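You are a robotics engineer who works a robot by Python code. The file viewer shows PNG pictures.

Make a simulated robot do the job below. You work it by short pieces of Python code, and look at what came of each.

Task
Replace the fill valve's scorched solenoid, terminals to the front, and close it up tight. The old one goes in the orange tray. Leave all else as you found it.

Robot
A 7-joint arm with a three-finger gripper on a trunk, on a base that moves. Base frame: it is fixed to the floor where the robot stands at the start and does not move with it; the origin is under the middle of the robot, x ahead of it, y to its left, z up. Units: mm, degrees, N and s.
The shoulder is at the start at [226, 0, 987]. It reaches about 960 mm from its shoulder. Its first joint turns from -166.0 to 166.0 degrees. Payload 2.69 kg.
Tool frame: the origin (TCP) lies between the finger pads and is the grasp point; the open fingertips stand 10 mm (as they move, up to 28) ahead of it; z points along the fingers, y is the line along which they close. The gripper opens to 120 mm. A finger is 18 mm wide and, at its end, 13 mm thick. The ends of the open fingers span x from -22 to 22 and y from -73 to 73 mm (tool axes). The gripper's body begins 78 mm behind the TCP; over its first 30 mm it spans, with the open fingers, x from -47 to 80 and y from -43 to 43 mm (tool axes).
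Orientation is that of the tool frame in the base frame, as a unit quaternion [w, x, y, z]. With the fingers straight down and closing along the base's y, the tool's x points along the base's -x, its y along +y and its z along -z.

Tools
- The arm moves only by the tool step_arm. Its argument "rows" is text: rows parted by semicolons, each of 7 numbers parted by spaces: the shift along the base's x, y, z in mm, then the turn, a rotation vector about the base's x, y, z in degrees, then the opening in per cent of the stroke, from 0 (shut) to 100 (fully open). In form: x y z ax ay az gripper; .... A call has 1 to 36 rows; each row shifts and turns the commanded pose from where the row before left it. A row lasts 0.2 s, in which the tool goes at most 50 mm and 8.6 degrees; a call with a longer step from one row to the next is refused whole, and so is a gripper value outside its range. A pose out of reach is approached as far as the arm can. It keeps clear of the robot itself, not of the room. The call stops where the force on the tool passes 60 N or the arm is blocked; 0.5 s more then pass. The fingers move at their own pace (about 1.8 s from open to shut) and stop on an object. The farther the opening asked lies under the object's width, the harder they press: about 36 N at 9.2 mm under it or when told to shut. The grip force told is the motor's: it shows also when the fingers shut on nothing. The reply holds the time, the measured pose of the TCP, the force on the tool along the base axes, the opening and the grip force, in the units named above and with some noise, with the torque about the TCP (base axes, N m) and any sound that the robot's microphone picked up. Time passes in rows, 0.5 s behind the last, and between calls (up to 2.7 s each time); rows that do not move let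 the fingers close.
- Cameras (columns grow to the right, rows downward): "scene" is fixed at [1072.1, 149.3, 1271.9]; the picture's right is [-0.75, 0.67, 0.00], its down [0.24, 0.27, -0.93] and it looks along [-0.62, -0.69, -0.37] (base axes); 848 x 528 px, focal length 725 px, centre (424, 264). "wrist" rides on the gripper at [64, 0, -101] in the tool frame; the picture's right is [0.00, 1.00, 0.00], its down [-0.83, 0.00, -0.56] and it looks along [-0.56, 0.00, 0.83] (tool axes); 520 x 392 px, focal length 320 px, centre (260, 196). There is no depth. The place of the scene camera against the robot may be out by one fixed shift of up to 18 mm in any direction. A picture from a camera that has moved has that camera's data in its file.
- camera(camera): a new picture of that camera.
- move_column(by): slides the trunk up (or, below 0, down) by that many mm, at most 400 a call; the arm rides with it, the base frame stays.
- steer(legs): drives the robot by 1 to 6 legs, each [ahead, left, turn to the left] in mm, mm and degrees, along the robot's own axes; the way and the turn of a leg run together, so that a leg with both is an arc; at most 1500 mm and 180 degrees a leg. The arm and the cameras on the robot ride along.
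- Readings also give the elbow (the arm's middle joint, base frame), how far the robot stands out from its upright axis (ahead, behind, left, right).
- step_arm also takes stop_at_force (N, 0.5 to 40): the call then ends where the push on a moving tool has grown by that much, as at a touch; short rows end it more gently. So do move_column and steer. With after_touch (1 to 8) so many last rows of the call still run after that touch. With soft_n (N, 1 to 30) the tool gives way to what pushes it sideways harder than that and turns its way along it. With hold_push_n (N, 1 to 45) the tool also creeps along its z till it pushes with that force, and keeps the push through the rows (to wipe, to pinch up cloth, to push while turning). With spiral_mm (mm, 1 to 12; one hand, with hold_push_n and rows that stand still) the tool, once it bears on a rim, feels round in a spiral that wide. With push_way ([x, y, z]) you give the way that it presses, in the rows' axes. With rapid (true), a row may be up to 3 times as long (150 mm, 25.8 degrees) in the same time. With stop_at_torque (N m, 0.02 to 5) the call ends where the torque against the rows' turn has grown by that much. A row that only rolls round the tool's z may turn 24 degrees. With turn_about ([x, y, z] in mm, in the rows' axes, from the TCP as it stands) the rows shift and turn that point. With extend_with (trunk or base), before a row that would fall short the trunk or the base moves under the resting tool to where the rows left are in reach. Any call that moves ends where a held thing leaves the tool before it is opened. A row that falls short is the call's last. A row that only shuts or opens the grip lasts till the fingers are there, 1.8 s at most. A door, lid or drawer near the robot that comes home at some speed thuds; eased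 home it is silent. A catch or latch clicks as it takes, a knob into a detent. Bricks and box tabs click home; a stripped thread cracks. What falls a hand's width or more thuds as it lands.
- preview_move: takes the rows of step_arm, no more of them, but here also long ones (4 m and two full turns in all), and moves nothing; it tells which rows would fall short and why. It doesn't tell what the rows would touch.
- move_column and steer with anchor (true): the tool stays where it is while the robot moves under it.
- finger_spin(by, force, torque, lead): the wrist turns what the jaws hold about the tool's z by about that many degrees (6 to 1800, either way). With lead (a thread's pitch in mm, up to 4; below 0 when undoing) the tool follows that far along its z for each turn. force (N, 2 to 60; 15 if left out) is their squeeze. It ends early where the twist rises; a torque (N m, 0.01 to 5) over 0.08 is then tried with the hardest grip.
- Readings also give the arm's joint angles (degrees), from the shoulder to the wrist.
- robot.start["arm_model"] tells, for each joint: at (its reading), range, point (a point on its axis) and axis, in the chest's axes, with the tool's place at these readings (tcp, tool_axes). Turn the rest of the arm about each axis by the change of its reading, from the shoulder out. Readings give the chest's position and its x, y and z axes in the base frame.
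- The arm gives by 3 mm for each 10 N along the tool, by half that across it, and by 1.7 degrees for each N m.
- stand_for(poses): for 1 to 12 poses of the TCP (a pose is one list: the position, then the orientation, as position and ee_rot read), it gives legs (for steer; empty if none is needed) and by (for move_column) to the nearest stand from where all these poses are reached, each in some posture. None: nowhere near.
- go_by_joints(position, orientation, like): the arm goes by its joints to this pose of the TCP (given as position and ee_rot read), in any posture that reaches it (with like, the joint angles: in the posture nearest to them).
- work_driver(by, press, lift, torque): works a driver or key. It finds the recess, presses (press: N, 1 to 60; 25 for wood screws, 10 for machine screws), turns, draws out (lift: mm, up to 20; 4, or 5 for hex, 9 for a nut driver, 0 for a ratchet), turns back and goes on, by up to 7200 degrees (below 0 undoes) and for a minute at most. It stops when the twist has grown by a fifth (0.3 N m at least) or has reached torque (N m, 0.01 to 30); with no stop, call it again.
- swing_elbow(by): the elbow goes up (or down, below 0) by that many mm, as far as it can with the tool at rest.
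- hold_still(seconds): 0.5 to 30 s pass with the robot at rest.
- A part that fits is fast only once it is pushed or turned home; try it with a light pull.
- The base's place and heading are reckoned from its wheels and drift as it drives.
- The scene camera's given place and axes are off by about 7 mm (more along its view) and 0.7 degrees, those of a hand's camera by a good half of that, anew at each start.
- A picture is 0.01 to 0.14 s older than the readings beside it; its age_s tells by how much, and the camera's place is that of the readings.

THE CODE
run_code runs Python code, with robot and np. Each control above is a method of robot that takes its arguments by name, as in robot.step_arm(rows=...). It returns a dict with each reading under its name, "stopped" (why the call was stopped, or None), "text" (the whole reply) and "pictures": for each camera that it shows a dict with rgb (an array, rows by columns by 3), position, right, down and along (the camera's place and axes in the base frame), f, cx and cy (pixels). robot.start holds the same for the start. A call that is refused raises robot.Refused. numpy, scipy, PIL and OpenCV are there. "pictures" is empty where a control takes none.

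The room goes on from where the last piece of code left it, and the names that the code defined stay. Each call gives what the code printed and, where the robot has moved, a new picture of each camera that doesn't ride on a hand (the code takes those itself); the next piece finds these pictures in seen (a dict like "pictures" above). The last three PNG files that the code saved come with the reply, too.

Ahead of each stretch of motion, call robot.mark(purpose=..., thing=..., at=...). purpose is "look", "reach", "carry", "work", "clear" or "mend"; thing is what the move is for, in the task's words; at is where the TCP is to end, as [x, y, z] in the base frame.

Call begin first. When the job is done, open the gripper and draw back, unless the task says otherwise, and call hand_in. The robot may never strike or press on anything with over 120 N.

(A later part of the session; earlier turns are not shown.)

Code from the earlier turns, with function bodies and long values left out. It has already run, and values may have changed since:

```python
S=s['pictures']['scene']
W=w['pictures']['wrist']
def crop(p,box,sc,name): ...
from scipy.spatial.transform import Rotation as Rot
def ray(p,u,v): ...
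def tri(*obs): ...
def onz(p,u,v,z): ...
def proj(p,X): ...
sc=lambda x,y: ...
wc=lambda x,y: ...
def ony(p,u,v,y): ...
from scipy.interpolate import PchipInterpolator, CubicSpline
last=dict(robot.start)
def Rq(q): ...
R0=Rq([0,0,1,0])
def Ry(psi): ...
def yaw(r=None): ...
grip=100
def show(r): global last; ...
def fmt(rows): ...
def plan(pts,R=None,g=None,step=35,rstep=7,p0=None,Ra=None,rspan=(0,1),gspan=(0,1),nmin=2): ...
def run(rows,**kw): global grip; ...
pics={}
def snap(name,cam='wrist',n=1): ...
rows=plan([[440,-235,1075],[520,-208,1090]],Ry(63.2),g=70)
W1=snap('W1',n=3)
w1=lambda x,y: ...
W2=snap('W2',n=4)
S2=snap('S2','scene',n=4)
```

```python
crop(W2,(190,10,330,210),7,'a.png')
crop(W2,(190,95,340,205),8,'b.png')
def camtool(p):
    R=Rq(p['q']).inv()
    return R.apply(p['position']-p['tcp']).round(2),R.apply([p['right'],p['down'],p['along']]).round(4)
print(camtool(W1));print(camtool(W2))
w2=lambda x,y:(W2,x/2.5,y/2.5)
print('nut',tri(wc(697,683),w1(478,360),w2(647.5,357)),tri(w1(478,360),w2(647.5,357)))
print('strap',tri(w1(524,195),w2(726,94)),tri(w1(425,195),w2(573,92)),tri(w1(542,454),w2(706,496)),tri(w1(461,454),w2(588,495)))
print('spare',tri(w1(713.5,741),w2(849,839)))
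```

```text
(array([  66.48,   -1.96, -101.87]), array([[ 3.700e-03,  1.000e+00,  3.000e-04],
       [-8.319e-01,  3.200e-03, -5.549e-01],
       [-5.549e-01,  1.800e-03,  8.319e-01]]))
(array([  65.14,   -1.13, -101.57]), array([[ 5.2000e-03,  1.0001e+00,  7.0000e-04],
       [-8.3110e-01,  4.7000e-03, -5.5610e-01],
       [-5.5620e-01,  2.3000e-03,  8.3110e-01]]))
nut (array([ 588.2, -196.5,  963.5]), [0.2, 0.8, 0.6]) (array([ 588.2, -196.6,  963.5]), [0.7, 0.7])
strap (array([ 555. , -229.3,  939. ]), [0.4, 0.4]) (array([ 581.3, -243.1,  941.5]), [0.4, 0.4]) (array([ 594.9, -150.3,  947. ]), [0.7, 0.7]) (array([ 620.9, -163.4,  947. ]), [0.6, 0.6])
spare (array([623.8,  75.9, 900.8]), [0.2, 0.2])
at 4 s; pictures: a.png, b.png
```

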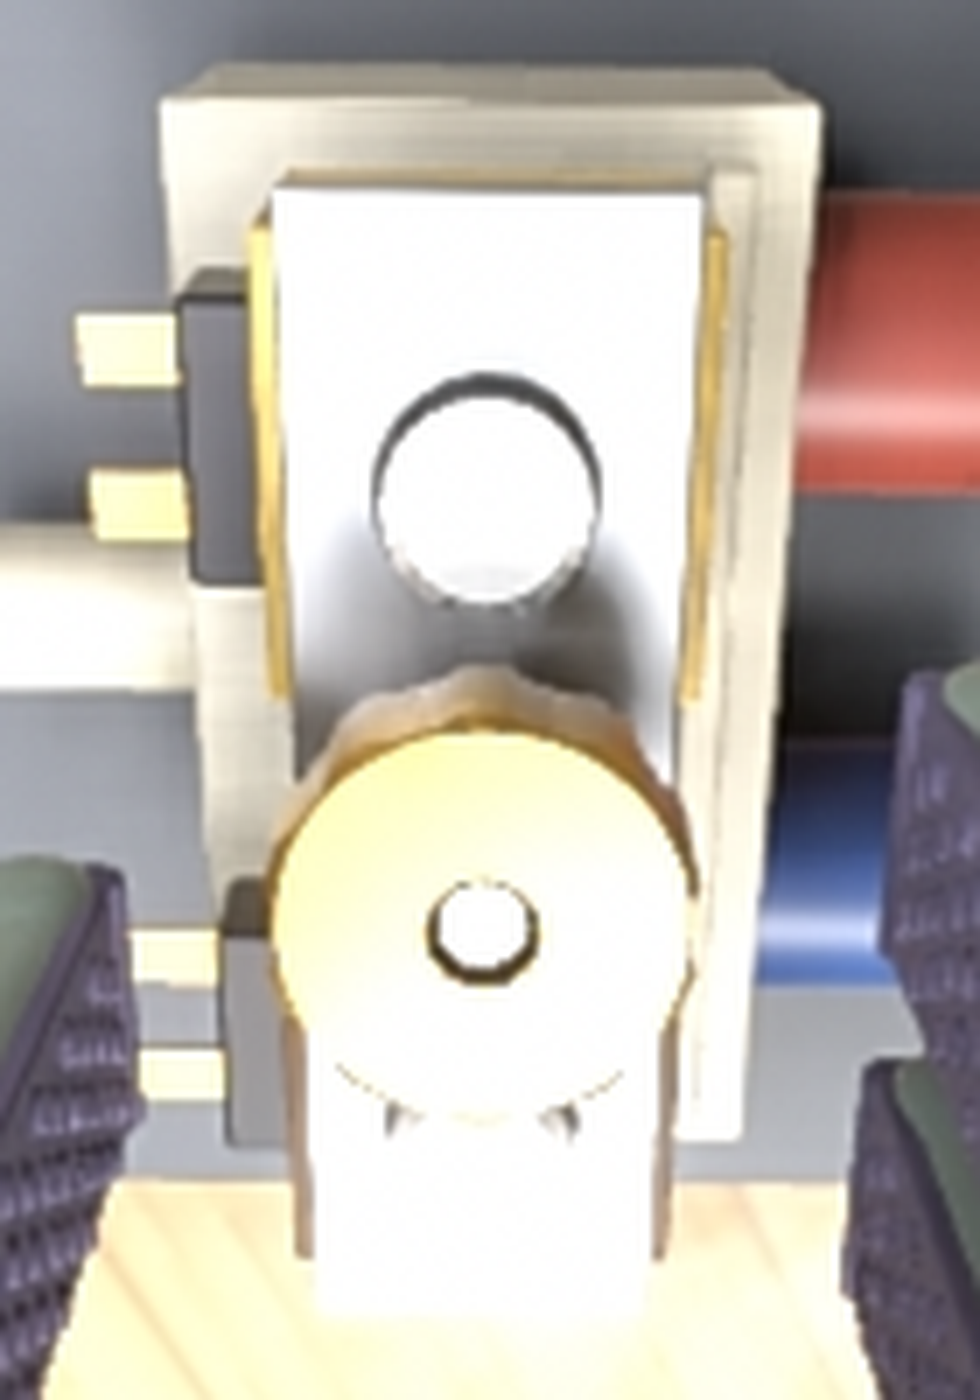

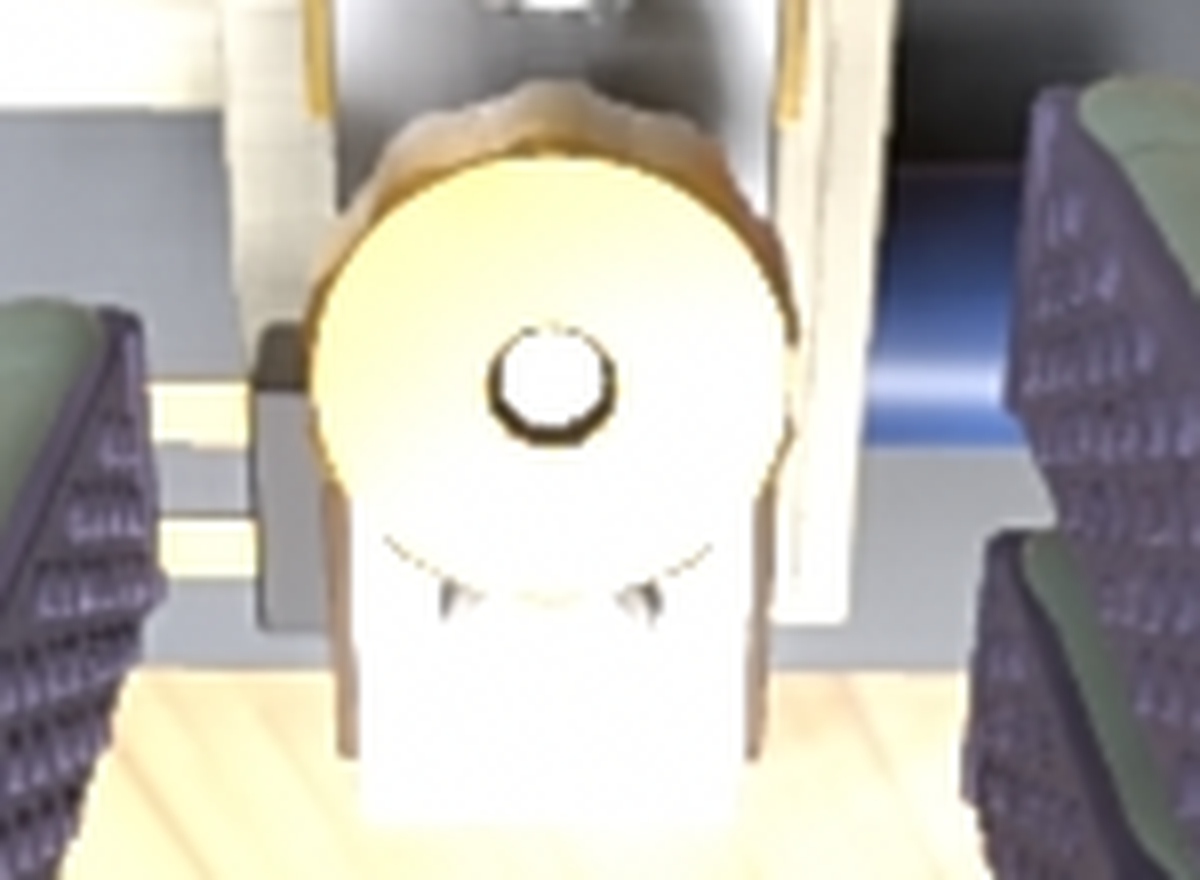

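```python
rs=[robot.camera(camera='wrist') for i in range(8)]
for r in rs[:5]: print(r['position'],r['ee_rot'],r['pictures']['wrist']['position'],r['pictures']['wrist']['along'],r['width'])
def snap(name,cam='wrist',n=4):
    rs=[robot.camera(camera=cam) for i in range(n)]
    ps=[r['pictures'][cam] for r in rs]
    p=dict(ps[-1]); p['rgb']=np.mean([np.asarray(q['rgb'],float) for q in ps],0).round().astype(np.uint8)
    for k in ('position','right','down','along'): p[k]=np.mean([q[k] for q in ps],0)
    p['tcp']=np.mean([r['position'] for r in rs],0)
    q=Rot.concatenate([Rq(r['ee_rot']) for r in rs]).mean().as_quat();p['q']=[q[3],q[0],q[1],q[2]];p['w']=np.mean([r['width'] for r in rs])
    last['position']=list(p['tcp'].round(2));last['ee_rot']=p['q']
    pics[name]=p; return p
W2=snap('W2',n=8);print(camtool(W2),W2['tcp'],yaw())
from scipy.optimize import least_squares
obs=[]
def add(p,o,s,L):
    for k,sa,sb,x,y in L: obs.append((p,k,sa,sb,o[0]+x/s,o[1]+y/s))
add(W,(230,170),5,[('s',-1,1,412,648),('s',-1,-1,332,737),('s',1,1,795,785),('b',-1,1,411,463),('b',-1,-1,279,620),('b',1,1,782,610),('p',-1,1,400,135),('p',-1,-1,84,577),('t',-1,0,459,750)])
add(W1,(140,45),8,[('s',-1,-1,241,263),('s',-1,1,553,264),('s',1,-1,355,1094),('s',1,1,616,1095),('b',-1,-1,208,153),('b',-1,1,715,160),('b',1,1,746,960),('n',0,0,411,796)])
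add(W1,(0,0),2.5,[('p',-1,-1,298,60),('p',-1,1,710,65),('p',1,1,694,427)])
add(W2,(190,10),7,[('s',-1,-1,273,190),('s',-1,1,703,197),('s',1,-1,317,1316),('s',1,1,647,1319),('b',-1,-1,160,100),('b',-1,1,822,108),('b',1,1,741,1141),('n',0,0,484,931),('t',-1,0,487,503)])
add(S,(455,320),5,[('s',-1,-1,411,131),('s',1,-1,624,373),('s',1,1,785,347),('b',-1,-1,337,301),('b',1,-1,550,574),('b',1,1,833,528),('p',-1,-1,57,428),('p',1,-1,336,903),('p',1,1,1139,755),('n',0,0,593,130),('t',1,0,655,270)])
def corr(p,c):
    M=np.array([p['right'],p['down'],p['along']]).T
    M2=M@Rot.from_rotvec(c[3:6],degrees=True).as_matrix()
    q=dict(p);q['position']=p['position']+M@c[:3];q['right'],q['down'],q['along']=M2.T;return q
fing=[((9,-1),140,315),((-9,-1),165,598),((22,1),1035,92),((4,1),1003,405),((-4,1),988,538),((-22,1),962,790)]
def res(v):
    cw,cs=v[:6],v[6:12];x,y,th=v[12:15];D=dict(s=v[15:18],b=v[18:21],p=v[21:24],t=[v[24],0,v[25]],n=[0,0,v[26]])
    a=np.array([np.cos(np.radians(th)),np.sin(np.radians(th))]);b=np.array([-a[1],a[0]]);r=[]
    for p,k,sa,sb,u,vv in obs:
        X=np.r_[np.array([x,y])+sa*D[k][0]*a+sb*D[k][1]*b+(v[28]*b if k=='p' else 0),D[k][2]]
        r+=list((proj(corr(p,cs if p is S else cw),X)-[u,vv])/0.5)
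    for (fx,sy),u,vv in fing:
        X=W2['tcp']+Rq(W2['q']).apply([fx,sy*W2['w']/2,v[27]])
        r+=list((proj(corr(W2,cw),X)-[190+u/8,95+vv/8])/1.5)
    return np.r_[r,cw[:3]/2.5,cw[3:]/.3,cs[:3]/8,cs[3:]/.5,(v[27]-27.5)/1]
v0=np.r_[np.zeros(12),588,-196,63.5,46,15,943,52,28,907,75,75,870,27,950,964,27.5,0]
o=least_squares(res,v0);v=o.x;np.set_printoptions(suppress=True,linewidth=150)
print(v.round(2));print(np.sqrt(np.diag(np.linalg.inv(o.jac.T@o.jac))).round(2));print(o.fun.round(1))
```

```text
Traceback (most recent call last):
  File "code8", line 3, in <module>
    for r in rs[:5]: print(r['position'],r['ee_rot'],r['pictures']['wrist']['position'],r['pictures']['wrist']['along'],r['width'])
                           ~^^^^^^^^^^^^
KeyError: 'position'
at 4 s; pictures: none, as the robot has not moved
```

```python
print(rs[0].keys(),rs[0]['text'])
for r in rs[:5]: print(r['pictures']['wrist']['position'],r['pictures']['wrist']['along'])
W['tcp']=np.array(robot.start['position']);W['q']=robot.start['ee_rot'];print(camtool(W))
from scipy.optimize import least_squares
obs=[]
def add(p,o,s,L):
    for k,sa,sb,x,y in L: obs.append((p,k,sa,sb,o[0]+x/s,o[1]+y/s))
add(W,(230,170),5,[('s',-1,1,412,648),('s',-1,-1,332,737),('s',1,1,795,785),('b',-1,1,411,463),('b',-1,-1,279,620),('b',1,1,782,610),('p',-1,1,400,135),('p',-1,-1,84,577),('t',-1,0,459,750)])
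add(W1,(140,45),8,[('s',-1,-1,241,263),('s',-1,1,553,264),('s',1,-1,355,1094),('s',1,1,616,1095),('b',-1,-1,208,153),('b',-1,1,715,160),('b',1,1,746,960),('n',0,0,411,796)])
add(W1,(0,0),2.5,[('p',-1,-1,298,60),('p',-1,1,710,65),('p',1,1,694,427)])
add(W2,(190,10),7,[('s',-1,-1,273,190),('s',-1,1,703,197),('s',1,-1,317,1316),('s',1,1,647,1319),('b',-1,-1,160,100),('b',-1,1,822,108),('b',1,1,741,1141),('n',0,0,484,931),('t',-1,0,487,503)])
add(S,(455,320),5,[('s',-1,-1,411,131),('s',1,-1,624,373),('s',1,1,785,347),('b',-1,-1,337,301),('b',1,-1,550,574),('b',1,1,833,528),('p',-1,-1,57,428),('p',1,-1,336,903),('p',1,1,1139,755),('n',0,0,593,130),('t',1,0,655,270)])
def corr(p,c):
    M=np.array([p['right'],p['down'],p['along']]).T
    M2=M@Rot.from_rotvec(c[3:6],degrees=True).as_matrix()
    q=dict(p);q['position']=p['position']+M@c[:3];q['right'],q['down'],q['along']=M2.T;return q
fing=[((9,-1),140,315),((-9,-1),165,598),((22,1),1035,92),((4,1),1003,405),((-4,1),988,538),((-22,1),962,790)]
def res(v):
    cw,cs=v[:6],v[6:12];x,y,th=v[12:15];D=dict(s=v[15:18],b=v[18:21],p=v[21:24],t=[v[24],0,v[25]],n=[0,0,v[26]])
    a=np.array([np.cos(np.radians(th)),np.sin(np.radians(th))]);b=np.array([-a[1],a[0]]);r=[]
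    for p,k,sa,sb,u,vv in obs:
        X=np.r_[np.array([x,y])+sa*D[k][0]*a+sb*D[k][1]*b+(v[28]*b if k=='p' else 0),D[k][2]]
        r+=list((proj(corr(p,cs if p is S else cw),X)-[u,vv])/0.5)
    for (fx,sy),u,vv in fing:
        X=W2['tcp']+Rq(W2['q']).apply([fx,sy*W2['w']/2,v[27]])
        r+=list((proj(corr(W2,cw),X)-[190+u/8,95+vv/8])/1.5)
    return np.r_[r,cw[:3]/2.5,cw[3:]/.3,cs[:3]/8,cs[3:]/.5,(v[27]-27.5)/1]
v0=np.r_[np.zeros(12),588,-196,63.5,46,15,943,52,28,907,75,75,870,27,950,964,27.5,0]
o=least_squares(res,v0);v=o.x;np.set_printoptions(suppress=True,linewidth=150)
print(v.round(2));print(np.sqrt(np.diag(np.linalg.inv(o.jac.T@o.jac))).round(2));print(o.fun.round(1))
```

```text
dict_keys(['stopped', 'text', 'taken', 'pictures']) taken
[ 559.  -255.2 1111.7] [ 0.2432  0.4955 -0.8339]
[ 559.  -255.2 1111.7] [ 0.2432  0.4955 -0.8339]
[ 559.  -255.2 1111.7] [ 0.2432  0.4955 -0.8339]
[ 559.  -255.2 1111.7] [ 0.2432  0.4955 -0.8339]
[ 559.  -255.2 1111.7] [ 0.2432  0.4955 -0.8339]
(array([  64.6 ,   -1.4 , -100.87]), array([[ 3.800e-03,  1.000e+00,  7.000e-04],
       [-8.304e-01,  3.600e-03, -5.572e-01],
       [-5.572e-01,  1.500e-03,  8.304e-01]]))
[  -0.07    1.08   -1.45   -0.19    0.1    -0.61    6.33    8.16    6.65    0.64   -0.62   -0.01  589.21 -194.63   63.62   45.82   14.72  945.09
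   47.7    26.7   908.92   74.04   73.91  871.85   26.82  951.47  964.58   27.72    0.15]
[0.37 0.62 1.19 0.09 0.08 0.11 2.65 2.88 2.27 0.22 0.22 0.16 0.32 0.45 0.14 0.14 0.11 1.34 0.17 0.14 1.38 0.25 0.25 1.44 0.28 1.39 1.34 0.93 0.24]
[-0.9  0.6 -1.4 -0.2  1.6  0.8 -0.2 -0.1 -0.3 -0.5  2.  -0.5  0.8 -0.  -1.1 -0.5 -0.6  0.8  0.3  0.8  0.2  1.5  1.2 -0.2  0.2  0.3 -0.4  1.3 -0.8
  1.  -0.2 -0.1  0.8  1.4 -0.8 -0.5  0.1 -0.5 -0.6 -1.6  0.1 -0.   1.2 -0.6  0.1 -1.5 -1.3 -1.4  0.2 -0.4 -0.1 -0.4 -1.1 -1.3 -0.2  1.3  0.1  0.5
 -1.4 -1.4  0.3 -0.3 -0.1  0.6 -0.4 -0.9 -0.4  0.1  0.7 -0.   0.3  0.1  0.6 -0.7  0.  -0.1 -0.1  1.6  0.5  0.9  0.3 -0.3  0.2  0.1  0.6 -0.1 -0.
  0.3 -0.1 -0.2 -0.5  0.5 -0.   0.4 -0.6 -0.6  0.3 -2.   0.8  1.   0.8  1.3 -1.2 -0.   0.2]
at 4 s; pictures: none, as the robot has not moved
```

```python
cw,cs=v[:6].copy(),v[6:12].copy()
C=np.array([589.1,-194.8]);TH=63.6
A=np.array([np.cos(np.radians(TH)),np.sin(np.radians(TH))]);B=np.array([-A[1],A[0]])
robot.mark(purpose='reach',thing="fill valve's thumb nut",at=[*C,982.5])
run(plan([[*C,982.5]],Ry(TH),g=32,step=10))
W3=snap('W3',n=4);crop(W3,(160,40,360,240),5,'c.png')
S3=snap('S3','scene',n=4);crop(S3,(510,290,640,420),8,'b.png')
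print(camtool(W3))
```

```text
t 5.8 pos [588.4, -194.1, 983.5] yaw [63.34 -0.2   0.12] F [0.7, -0.9, 0.5] T [-0.04, 0.02, -0.02] w 37.4 gf 0.1 stop None
    joint angles: [-32.4, 110.9, 68.1, 109.9, 62.6, 102.0, 32.2] | joints allow a turn about the tool's z of: [140.0, -210.0]
(array([  65.18,   -0.54, -100.12]), array([[ 0.0031,  1.    , -0.0004],
       [-0.8314,  0.0024, -0.5558],
       [-0.5558,  0.0021,  0.8313]]))
at 6 s; pictures: scene, c.png, b.png
```

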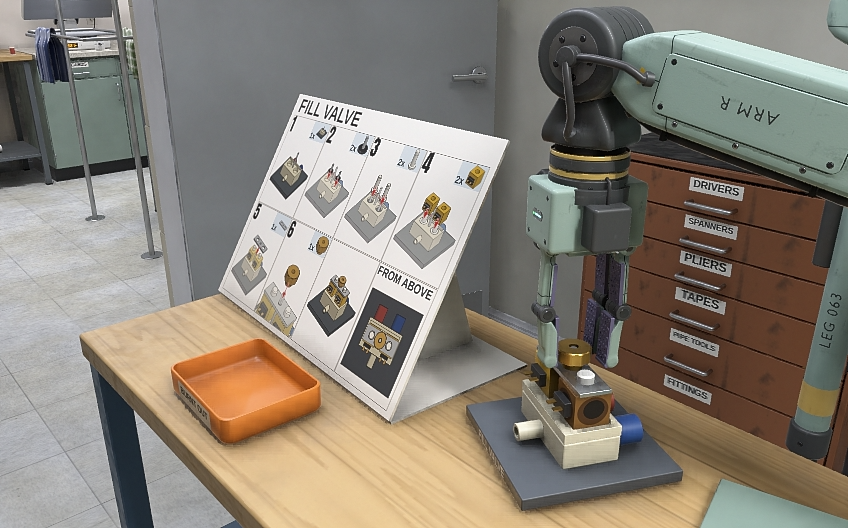

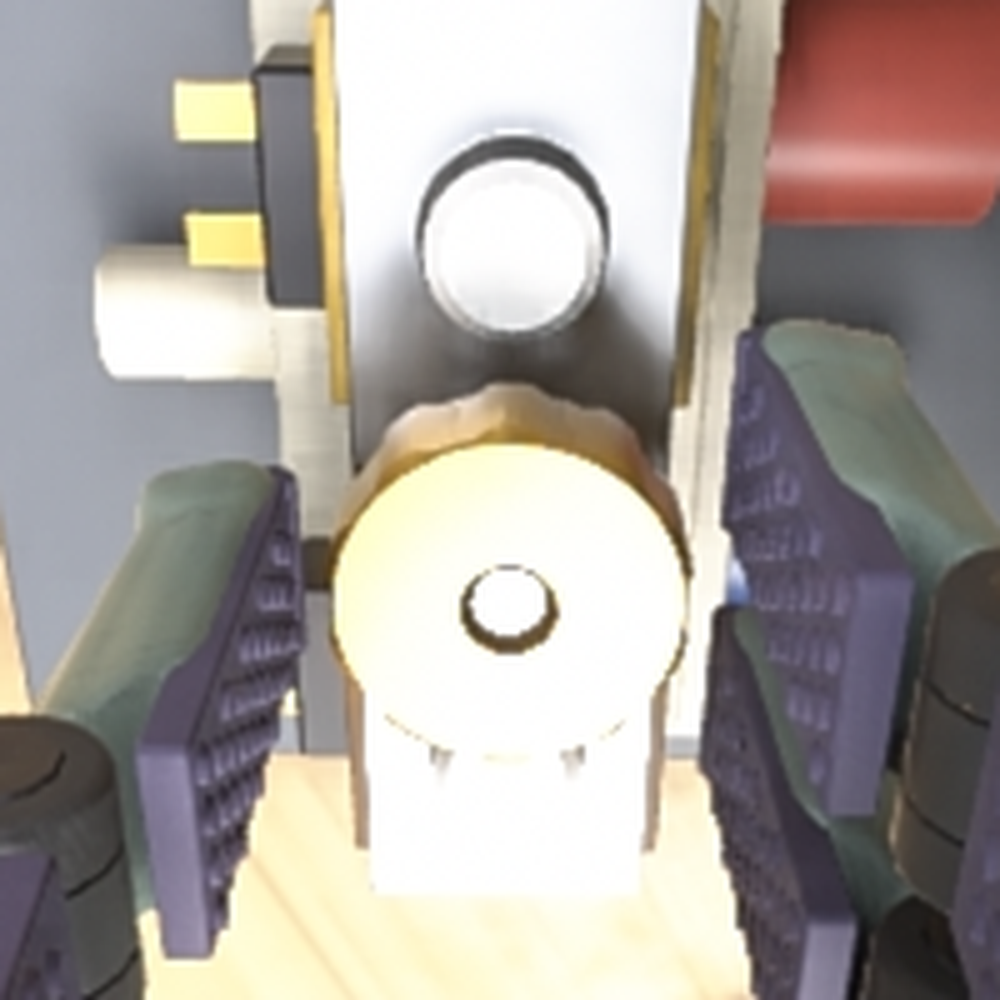

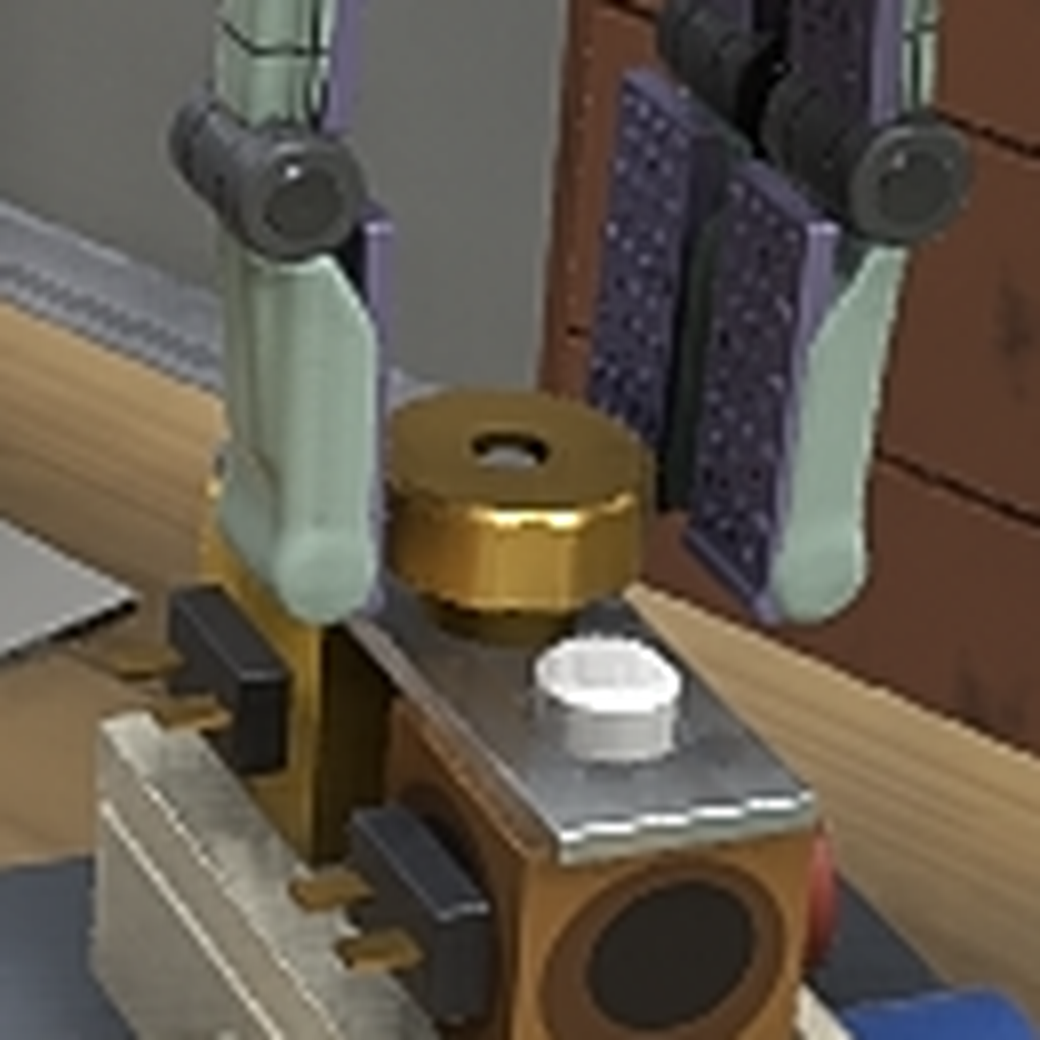

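```python
CT=[camtool(p) for p in (W,W1,W2,W3)]
def tcp_of(p):
    off=np.mean([c[0] for c in CT],0);M=Rot.concatenate([Rot.from_matrix(c[1].T) for c in CT]).mean()
    R=Rot.from_matrix(np.array([p['right'],p['down'],p['along']]).T)*M.inv()
    return p['position']-R.apply(off),R
def look(name,wbox=(160,40,360,240),sbox=(510,290,640,420),n=4):
    p=snap(name,n=n)
    if not last.get('fixed'): CT.append(camtool(p))
    t,R=tcp_of(p);q=R.as_quat()
    last['position']=list(t.round(2));last['ee_rot']=[q[3],q[0],q[1],q[2]];last['fixed']=True
    p['tcp']=t;p['q']=last['ee_rot'];print('tcp',t.round(2),yaw())
    if wbox: crop(p,wbox,1100/(wbox[2]-wbox[0]),'c.png')
    if sbox: crop(snap(name+'s','scene',n=n),sbox,1040/(sbox[2]-sbox[0]),'b.png')
    return corr(p,cw)
print(tcp_of(W3)[0])
robot.mark(purpose='work',thing="fill valve's thumb nut",at=[*C,985])
show(robot.finger_spin(by=-720,force=15,torque=0.8,lead=-1.0))
W4=look('W4')
```

```text
[ 587.80872935 -193.63454565  982.49592811]
t 31.1 pos [589.1, -195.0, 985.5] yaw [-116.5     0.44    0.27] F [0.1, -0.2, -0.6] T [0.0, 0.03, 0.0] w 46.1 gf 0.1 stop None
    mean force: [-0.4, 0.2, -2.04] | joint angles: [-36.5, 123.7, 75.6, 108.9, 53.3, 91.3, -140.6] | fingers rolled: -720.0 | strokes: 5
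tcp [ 589.4  -197.2   986.28] [-116.51    0.44    0.32]
at 31 s; pictures: scene, c.png, b.png
```

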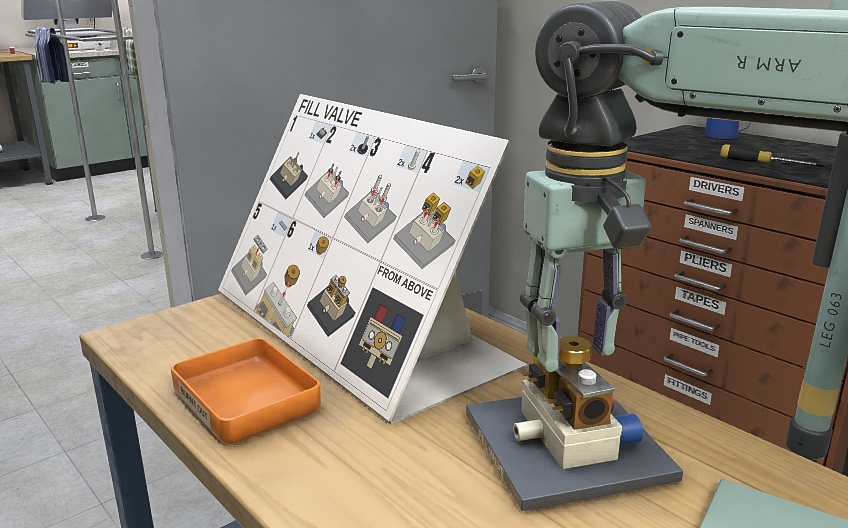

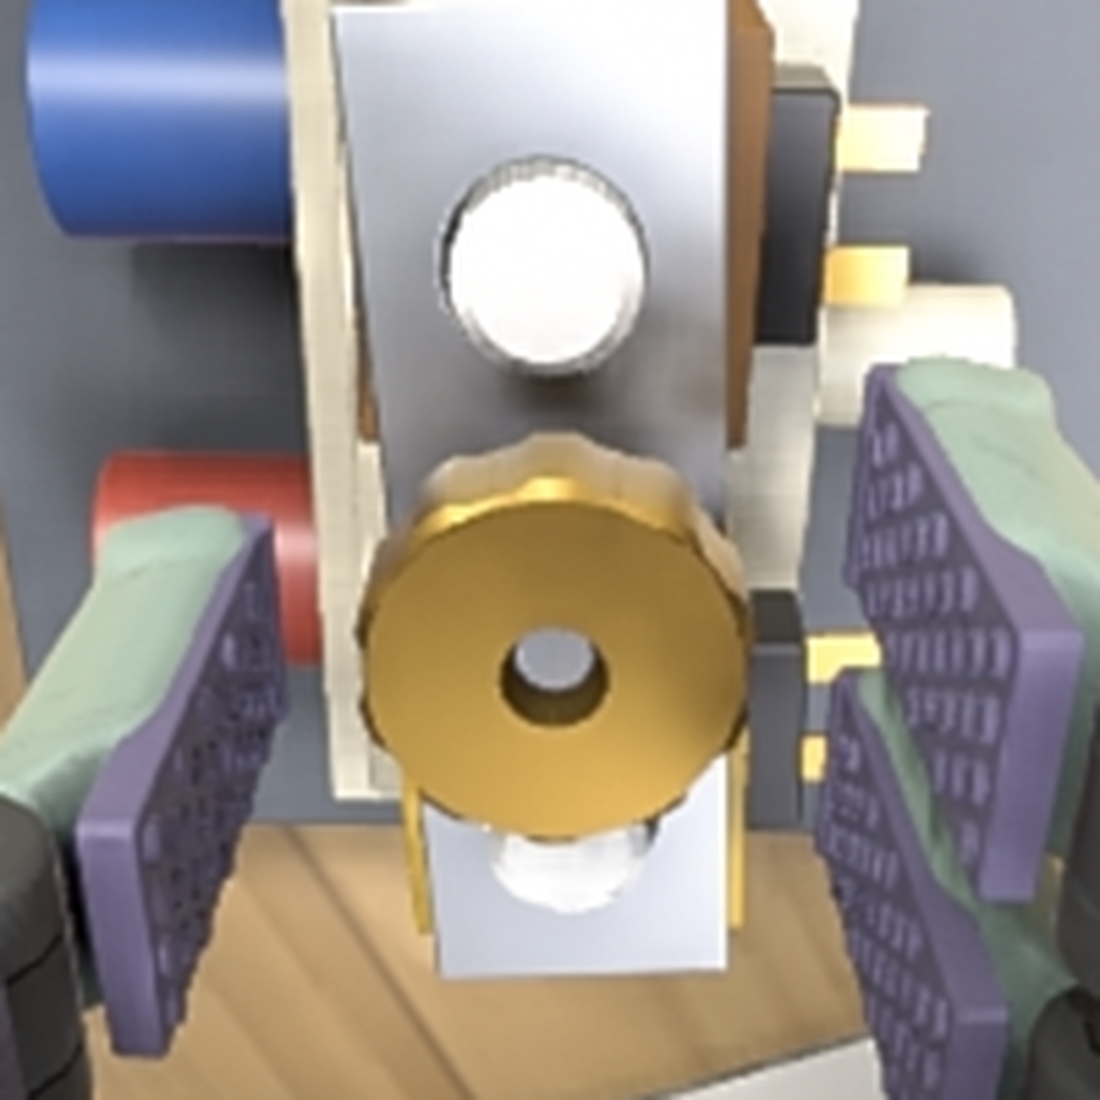

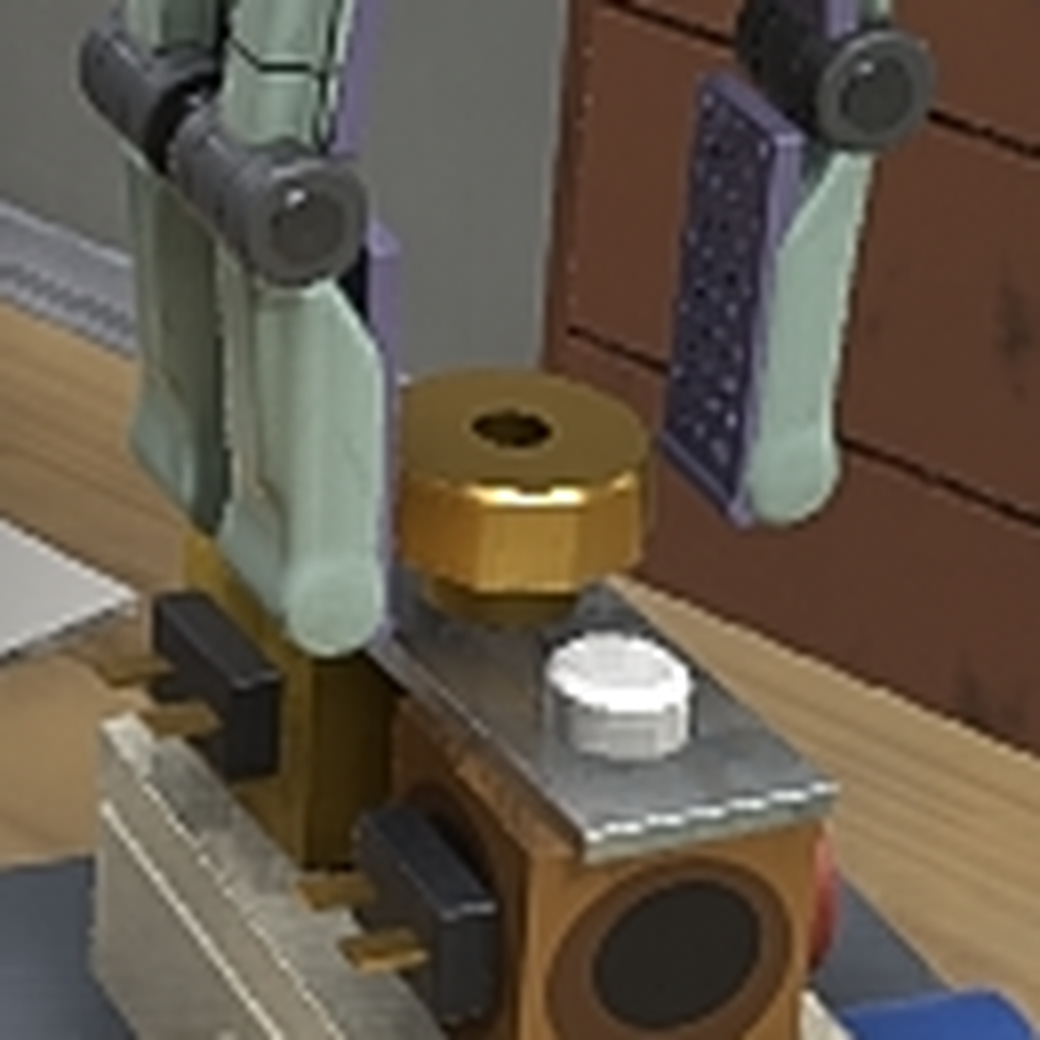

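```python
Sc=corr(S,cs)
print(proj(Sc,[*C,964.5]),proj(Sc,[*C,967.5]),(510+510/8,290+448/8),(510+512/8,290+427/8))
import cv2
def shift(p,q,box):
    a=cv2.cvtColor(p['rgb'],cv2.COLOR_RGB2GRAY).astype(np.float32);b=cv2.cvtColor(q['rgb'],cv2.COLOR_RGB2GRAY).astype(np.float32)
    x0,y0,x1,y1=box;M=np.array([[1,0,x0],[0,1,y0]],np.float32)
    cc,M=cv2.findTransformECC(a[y0:y1,x0:x1],b,M,cv2.MOTION_TRANSLATION,(3,100,1e-5),None,1)
    return (M[:,2]-[x0,y0]).round(2)
for bx in [(458,398,478,418),(512,492,532,514),(672,462,692,486)]: print(shift(S3,pics['W4s'],bx))
for c in CT: print(c[0],Rot.from_matrix(c[1].T).as_rotvec(degrees=True).round(2))
```

```text
[573.45018004 346.79365336] [573.68639168 343.75816461] (573.75, 346.0) (574.0, 343.375)
[0.06 0.18]
[-0.02 -0.01]
[-0.06  0.19]
[  64.6    -1.4  -100.87] [-26.53 -26.49  86.91]
[  66.48   -1.96 -101.87] [-26.42 -26.35  86.95]
[  65.14   -1.13 -101.57] [-26.49 -26.41  86.85]
[  65.18   -0.54 -100.12] [-26.5  -26.38  86.98]
[  62.96    0.37 -102.16] [-26.42 -26.39  86.94]
at 31 s; pictures: none, as the robot has not moved
```

```python
def tcp_of(p):
    M=Rot.concatenate([Rot.from_matrix(c[1].T) for c in CT]).mean()
    R=Rot.from_matrix(np.array([p['right'],p['down'],p['along']]).T)*M.inv()
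    return p['position']-R.apply([64,0,-101]),R
robot.mark(purpose='work',thing="fill valve's thumb nut",at=[*C,992])
show(robot.finger_spin(by=-1800,force=15,torque=0.5,lead=-1.3))
W5=look('W5')
```

```text
t 83.6 pos [588.4, -195.4, 987.9] yaw [149.98   1.05   0.52] F [0.4, 0.5, -0.2] T [0.03, 0.01, -0.03] w 46.7 gf 0.0 stop the twist at the wrist rose to the torque asked for
    mean force: [-0.26, 0.09, 0.01] | joint angles: [-31.6, 110.7, 67.9, 108.7, 61.8, 103.3, -54.5] | fingers rolled: -765.0 | strokes: 9 | stopped: the twist at the wrist rose to the torque asked for
tcp [ 588.46 -195.62  988.17] [150.03   1.03   0.46]
at 84 s; pictures: scene, c.png, b.png
```

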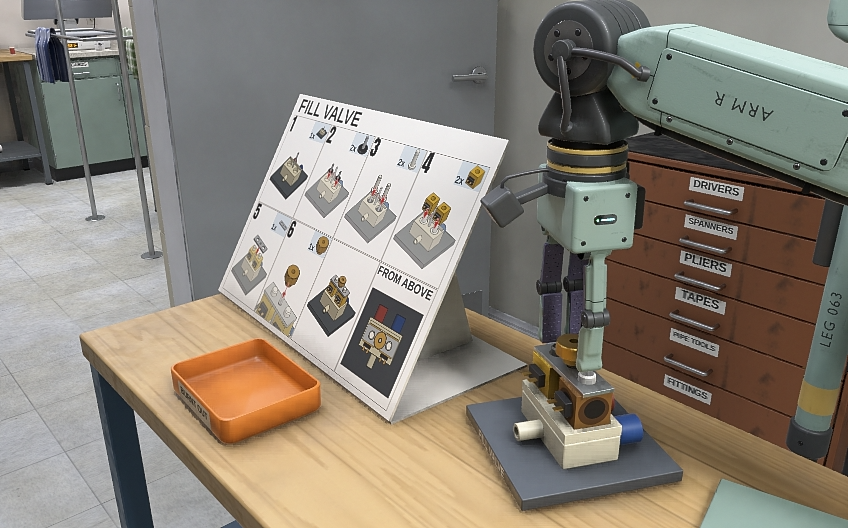

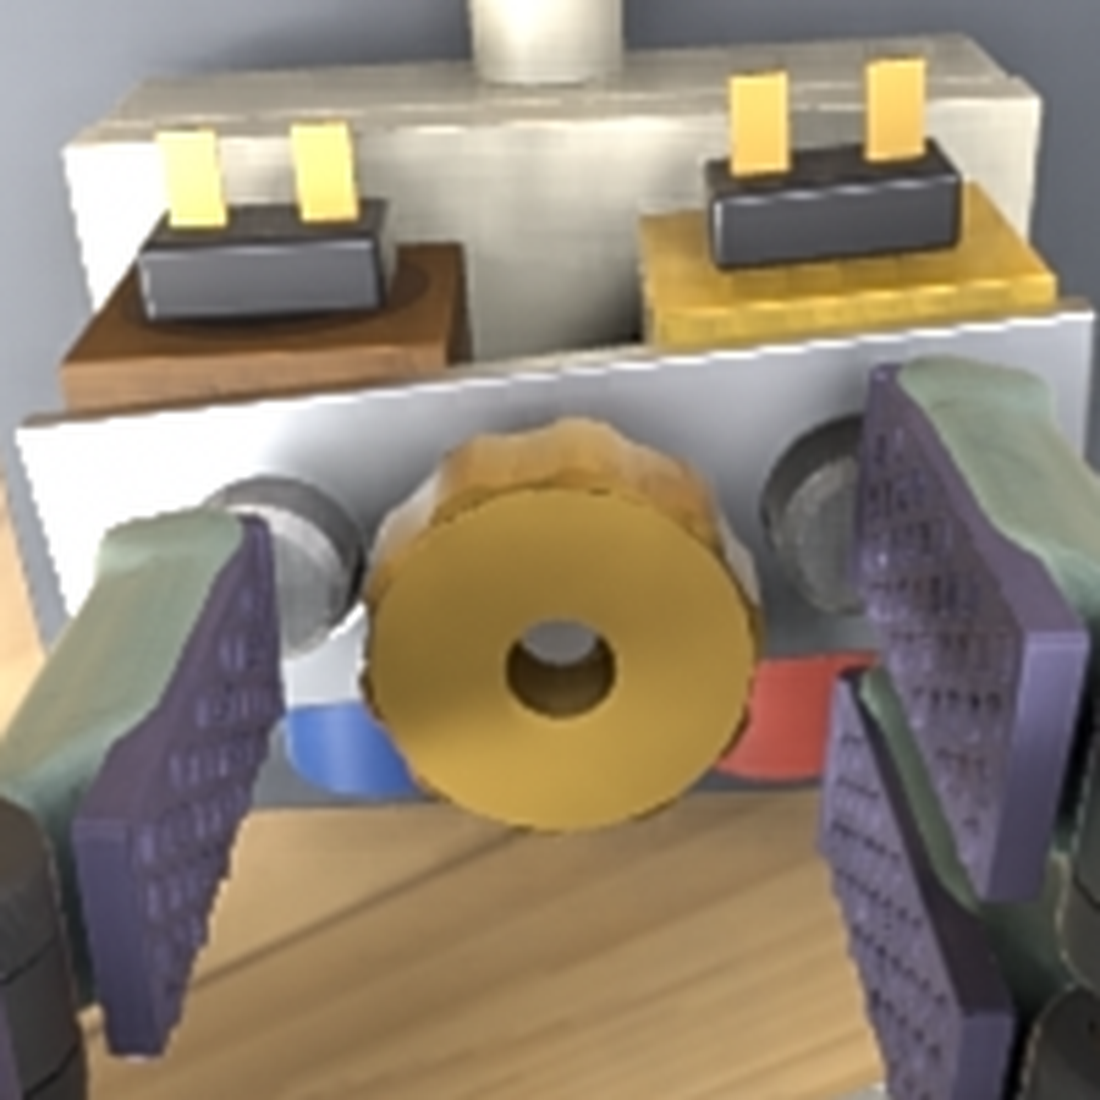

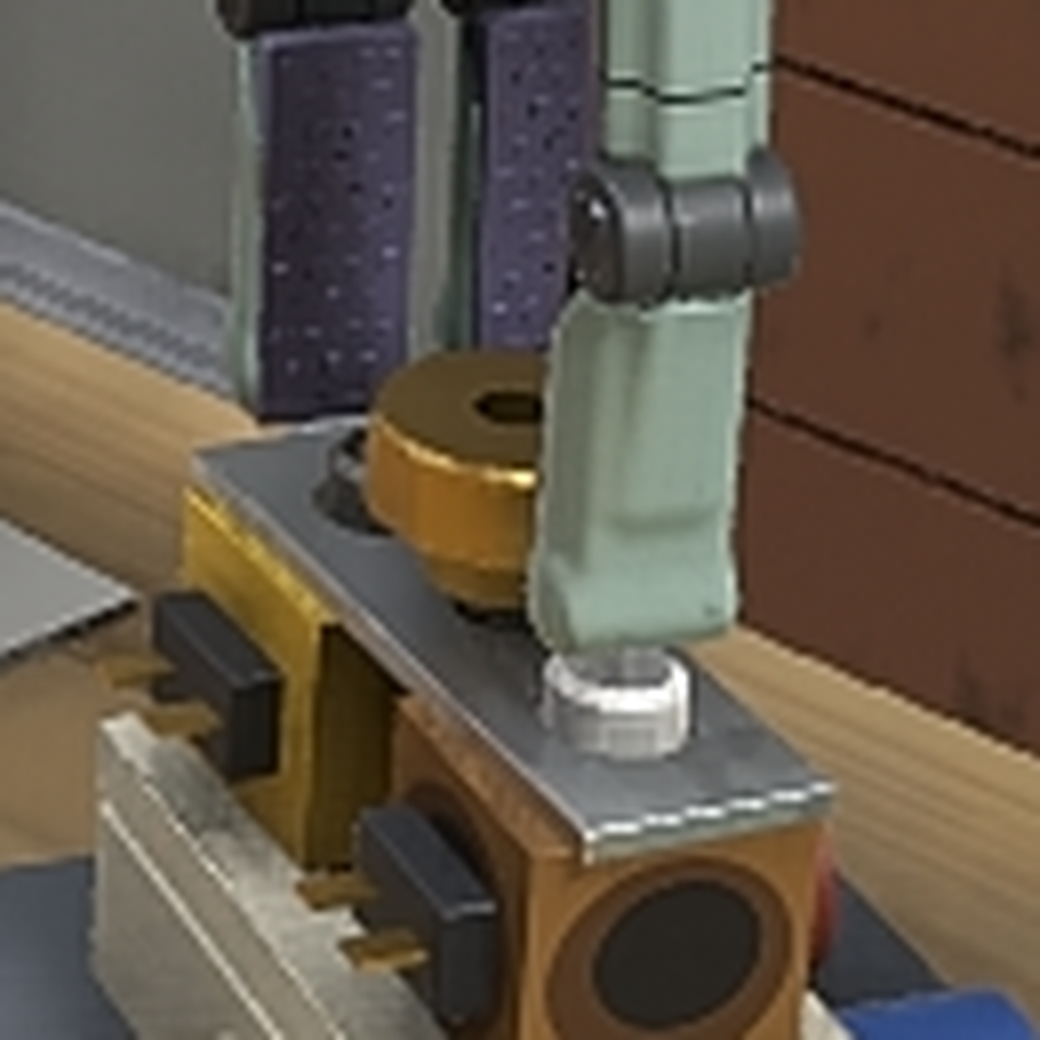

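```python
for bx in [(458,398,478,418),(512,492,532,514),(672,462,692,486),(498,130,518,152),(380,410,402,430)]: print(shift(S3,pics['W5s'],bx))
robot.mark(purpose='work',thing="fill valve's thumb nut",at=[*C,988])
run([[0,0,0,0,0,0,19]]*3)
run([[0,0,0.02,0,0,6,19]]*5,stop_at_torque=0.25)
W6=look('W6')
```

```text
[-0.04  0.05]
[0.17 0.05]
[ 0.08 -0.14]
[-0.09 -0.  ]
[0.01 0.  ]
t 85.0 pos [588.3, -195.4, 987.9] yaw [149.98   1.05   0.52] F [0.3, 0.3, 0.4] T [0.01, 0.0, -0.04] w 31.2 gf 29.1 stop None
    mean force: [-0.06, -0.24, -0.02] | joint angles: [-31.6, 110.7, 67.9, 108.7, 61.8, 103.3, -54.5] | joints allow a turn about the tool's z of: [230.0, -120.0]
t 86.0 pos [588.6, -193.4, 987.7] yaw [156.68   0.99   0.32] F [3.1, 0.2, -1.0] T [-0.02, -0.04, 0.02] w 30.5 gf 26.8 stop stopped in row 3: the torque grew by the amount asked; the commanded pose is now the measured one
    joint angles: [-32.2, 111.9, 68.6, 108.7, 61.0, 102.0, -60.4] | joints allow a turn about the tool's z of: [230.0, -110.0] | stopped in row 3: the torque grew by the amount asked; the commanded pose is now the measured one
tcp [ 588.65 -194.8   988.29] [156.76   0.94   0.26]
at 86 s; pictures: scene, c.png, b.png
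```

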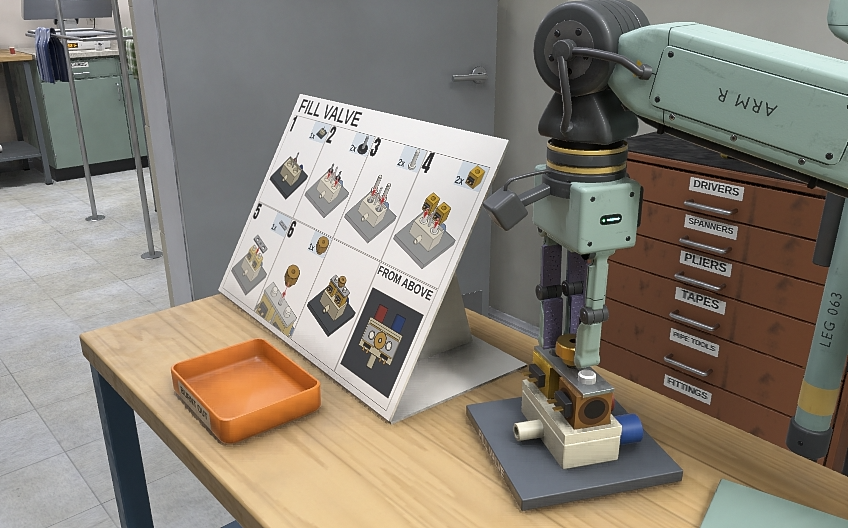

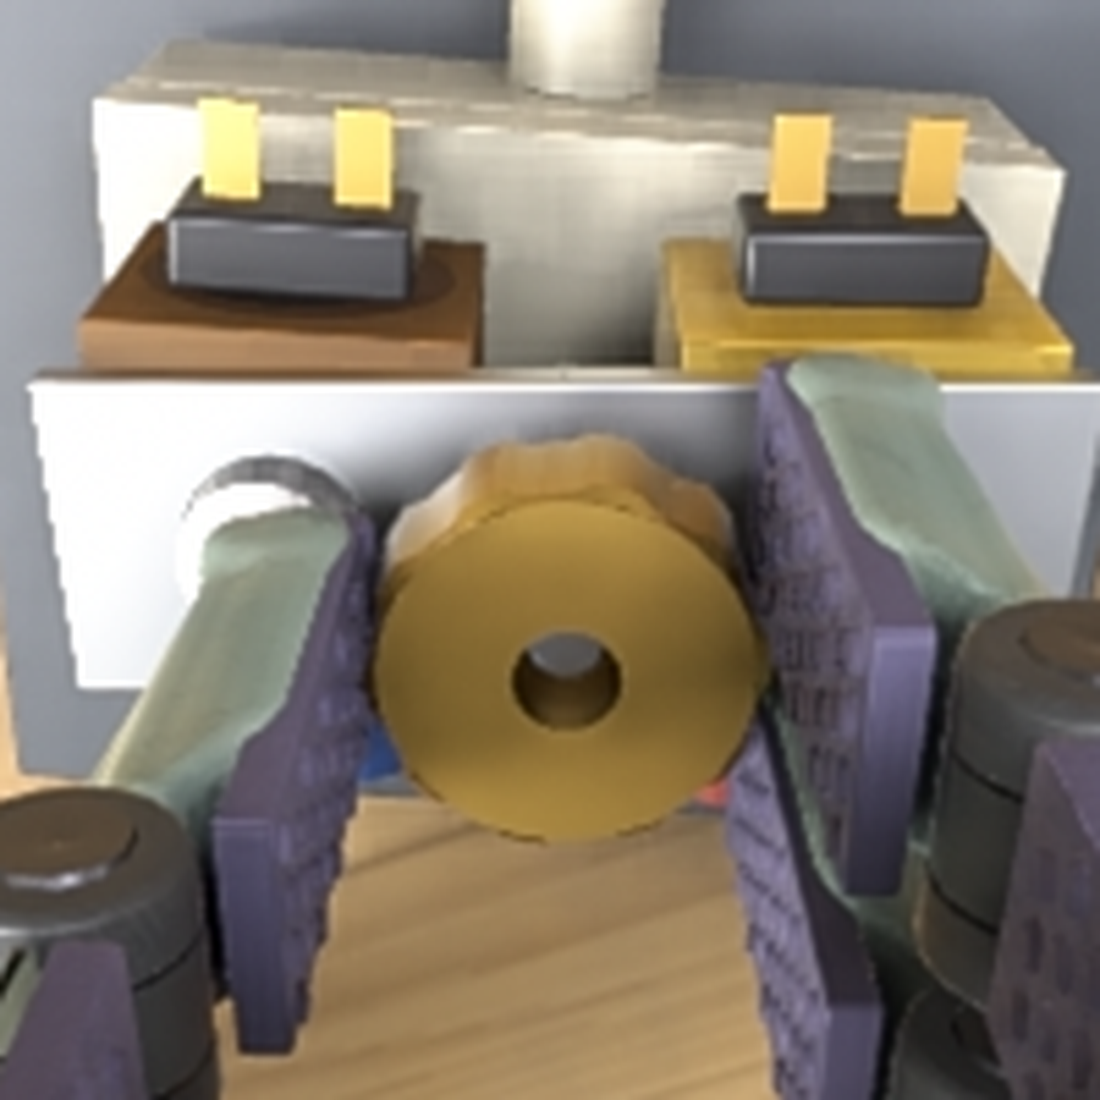

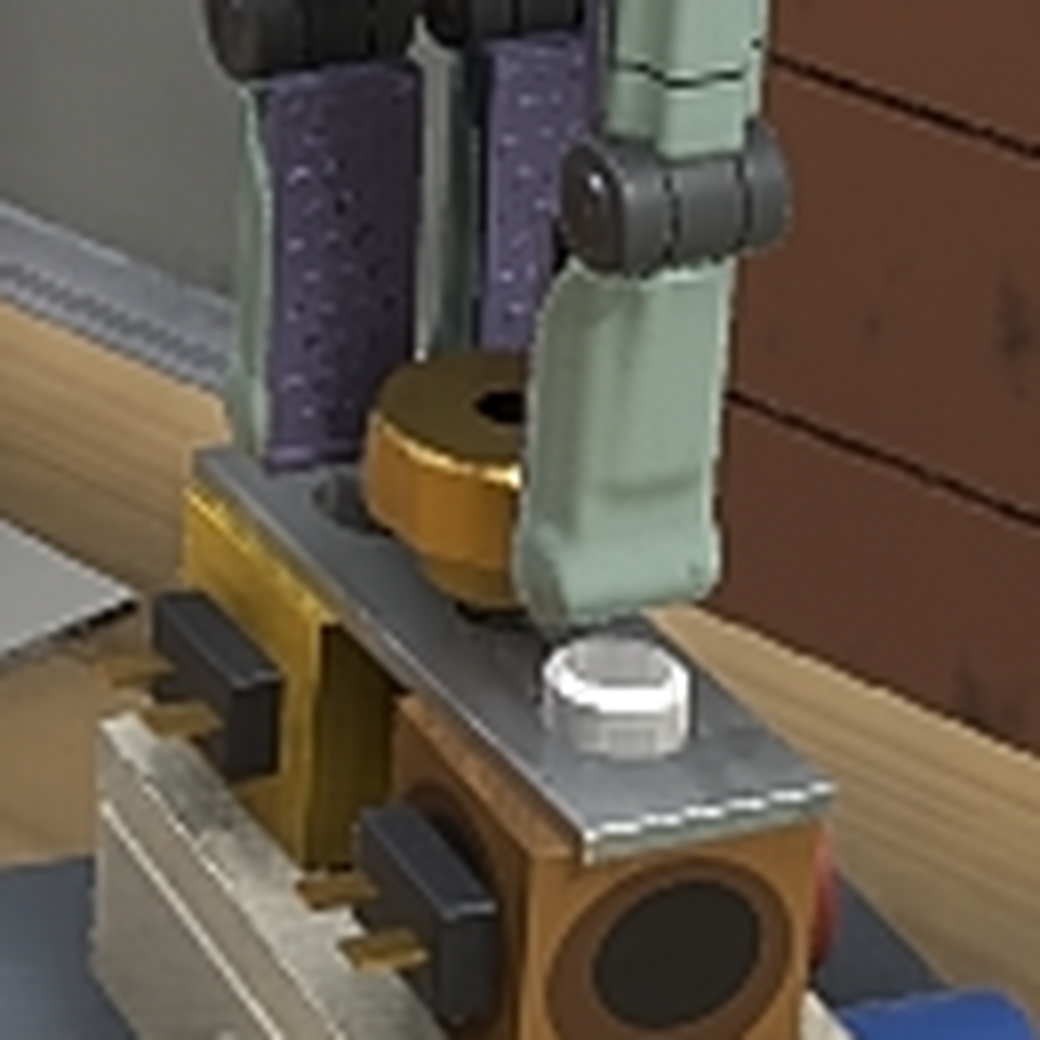

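```python
robot.mark(purpose='work',thing="fill valve's thumb nut",at=[*C,1012])
run([[0,0,1,0,0,0,19]]*4+[[0,0,4,0,0,0,19]]*5,stop_at_force=8)
W7=look('W7')
```

```text
t 88.1 pos [588.3, -195.4, 1012.5] yaw [156.46   0.96   0.43] F [0.1, 0.2, -1.0] T [-0.04, -0.02, 0.04] w 30.5 gf 27.1 stop None
    joint angles: [-31.7, 113.7, 66.9, 106.1, 59.1, 104.0, -59.6] | joints allow a turn about the tool's z of: [230.0, -110.0]
tcp [ 587.79 -196.74 1012.81] [156.4    1.01   0.36]
at 88 s; pictures: scene, c.png, b.png
```

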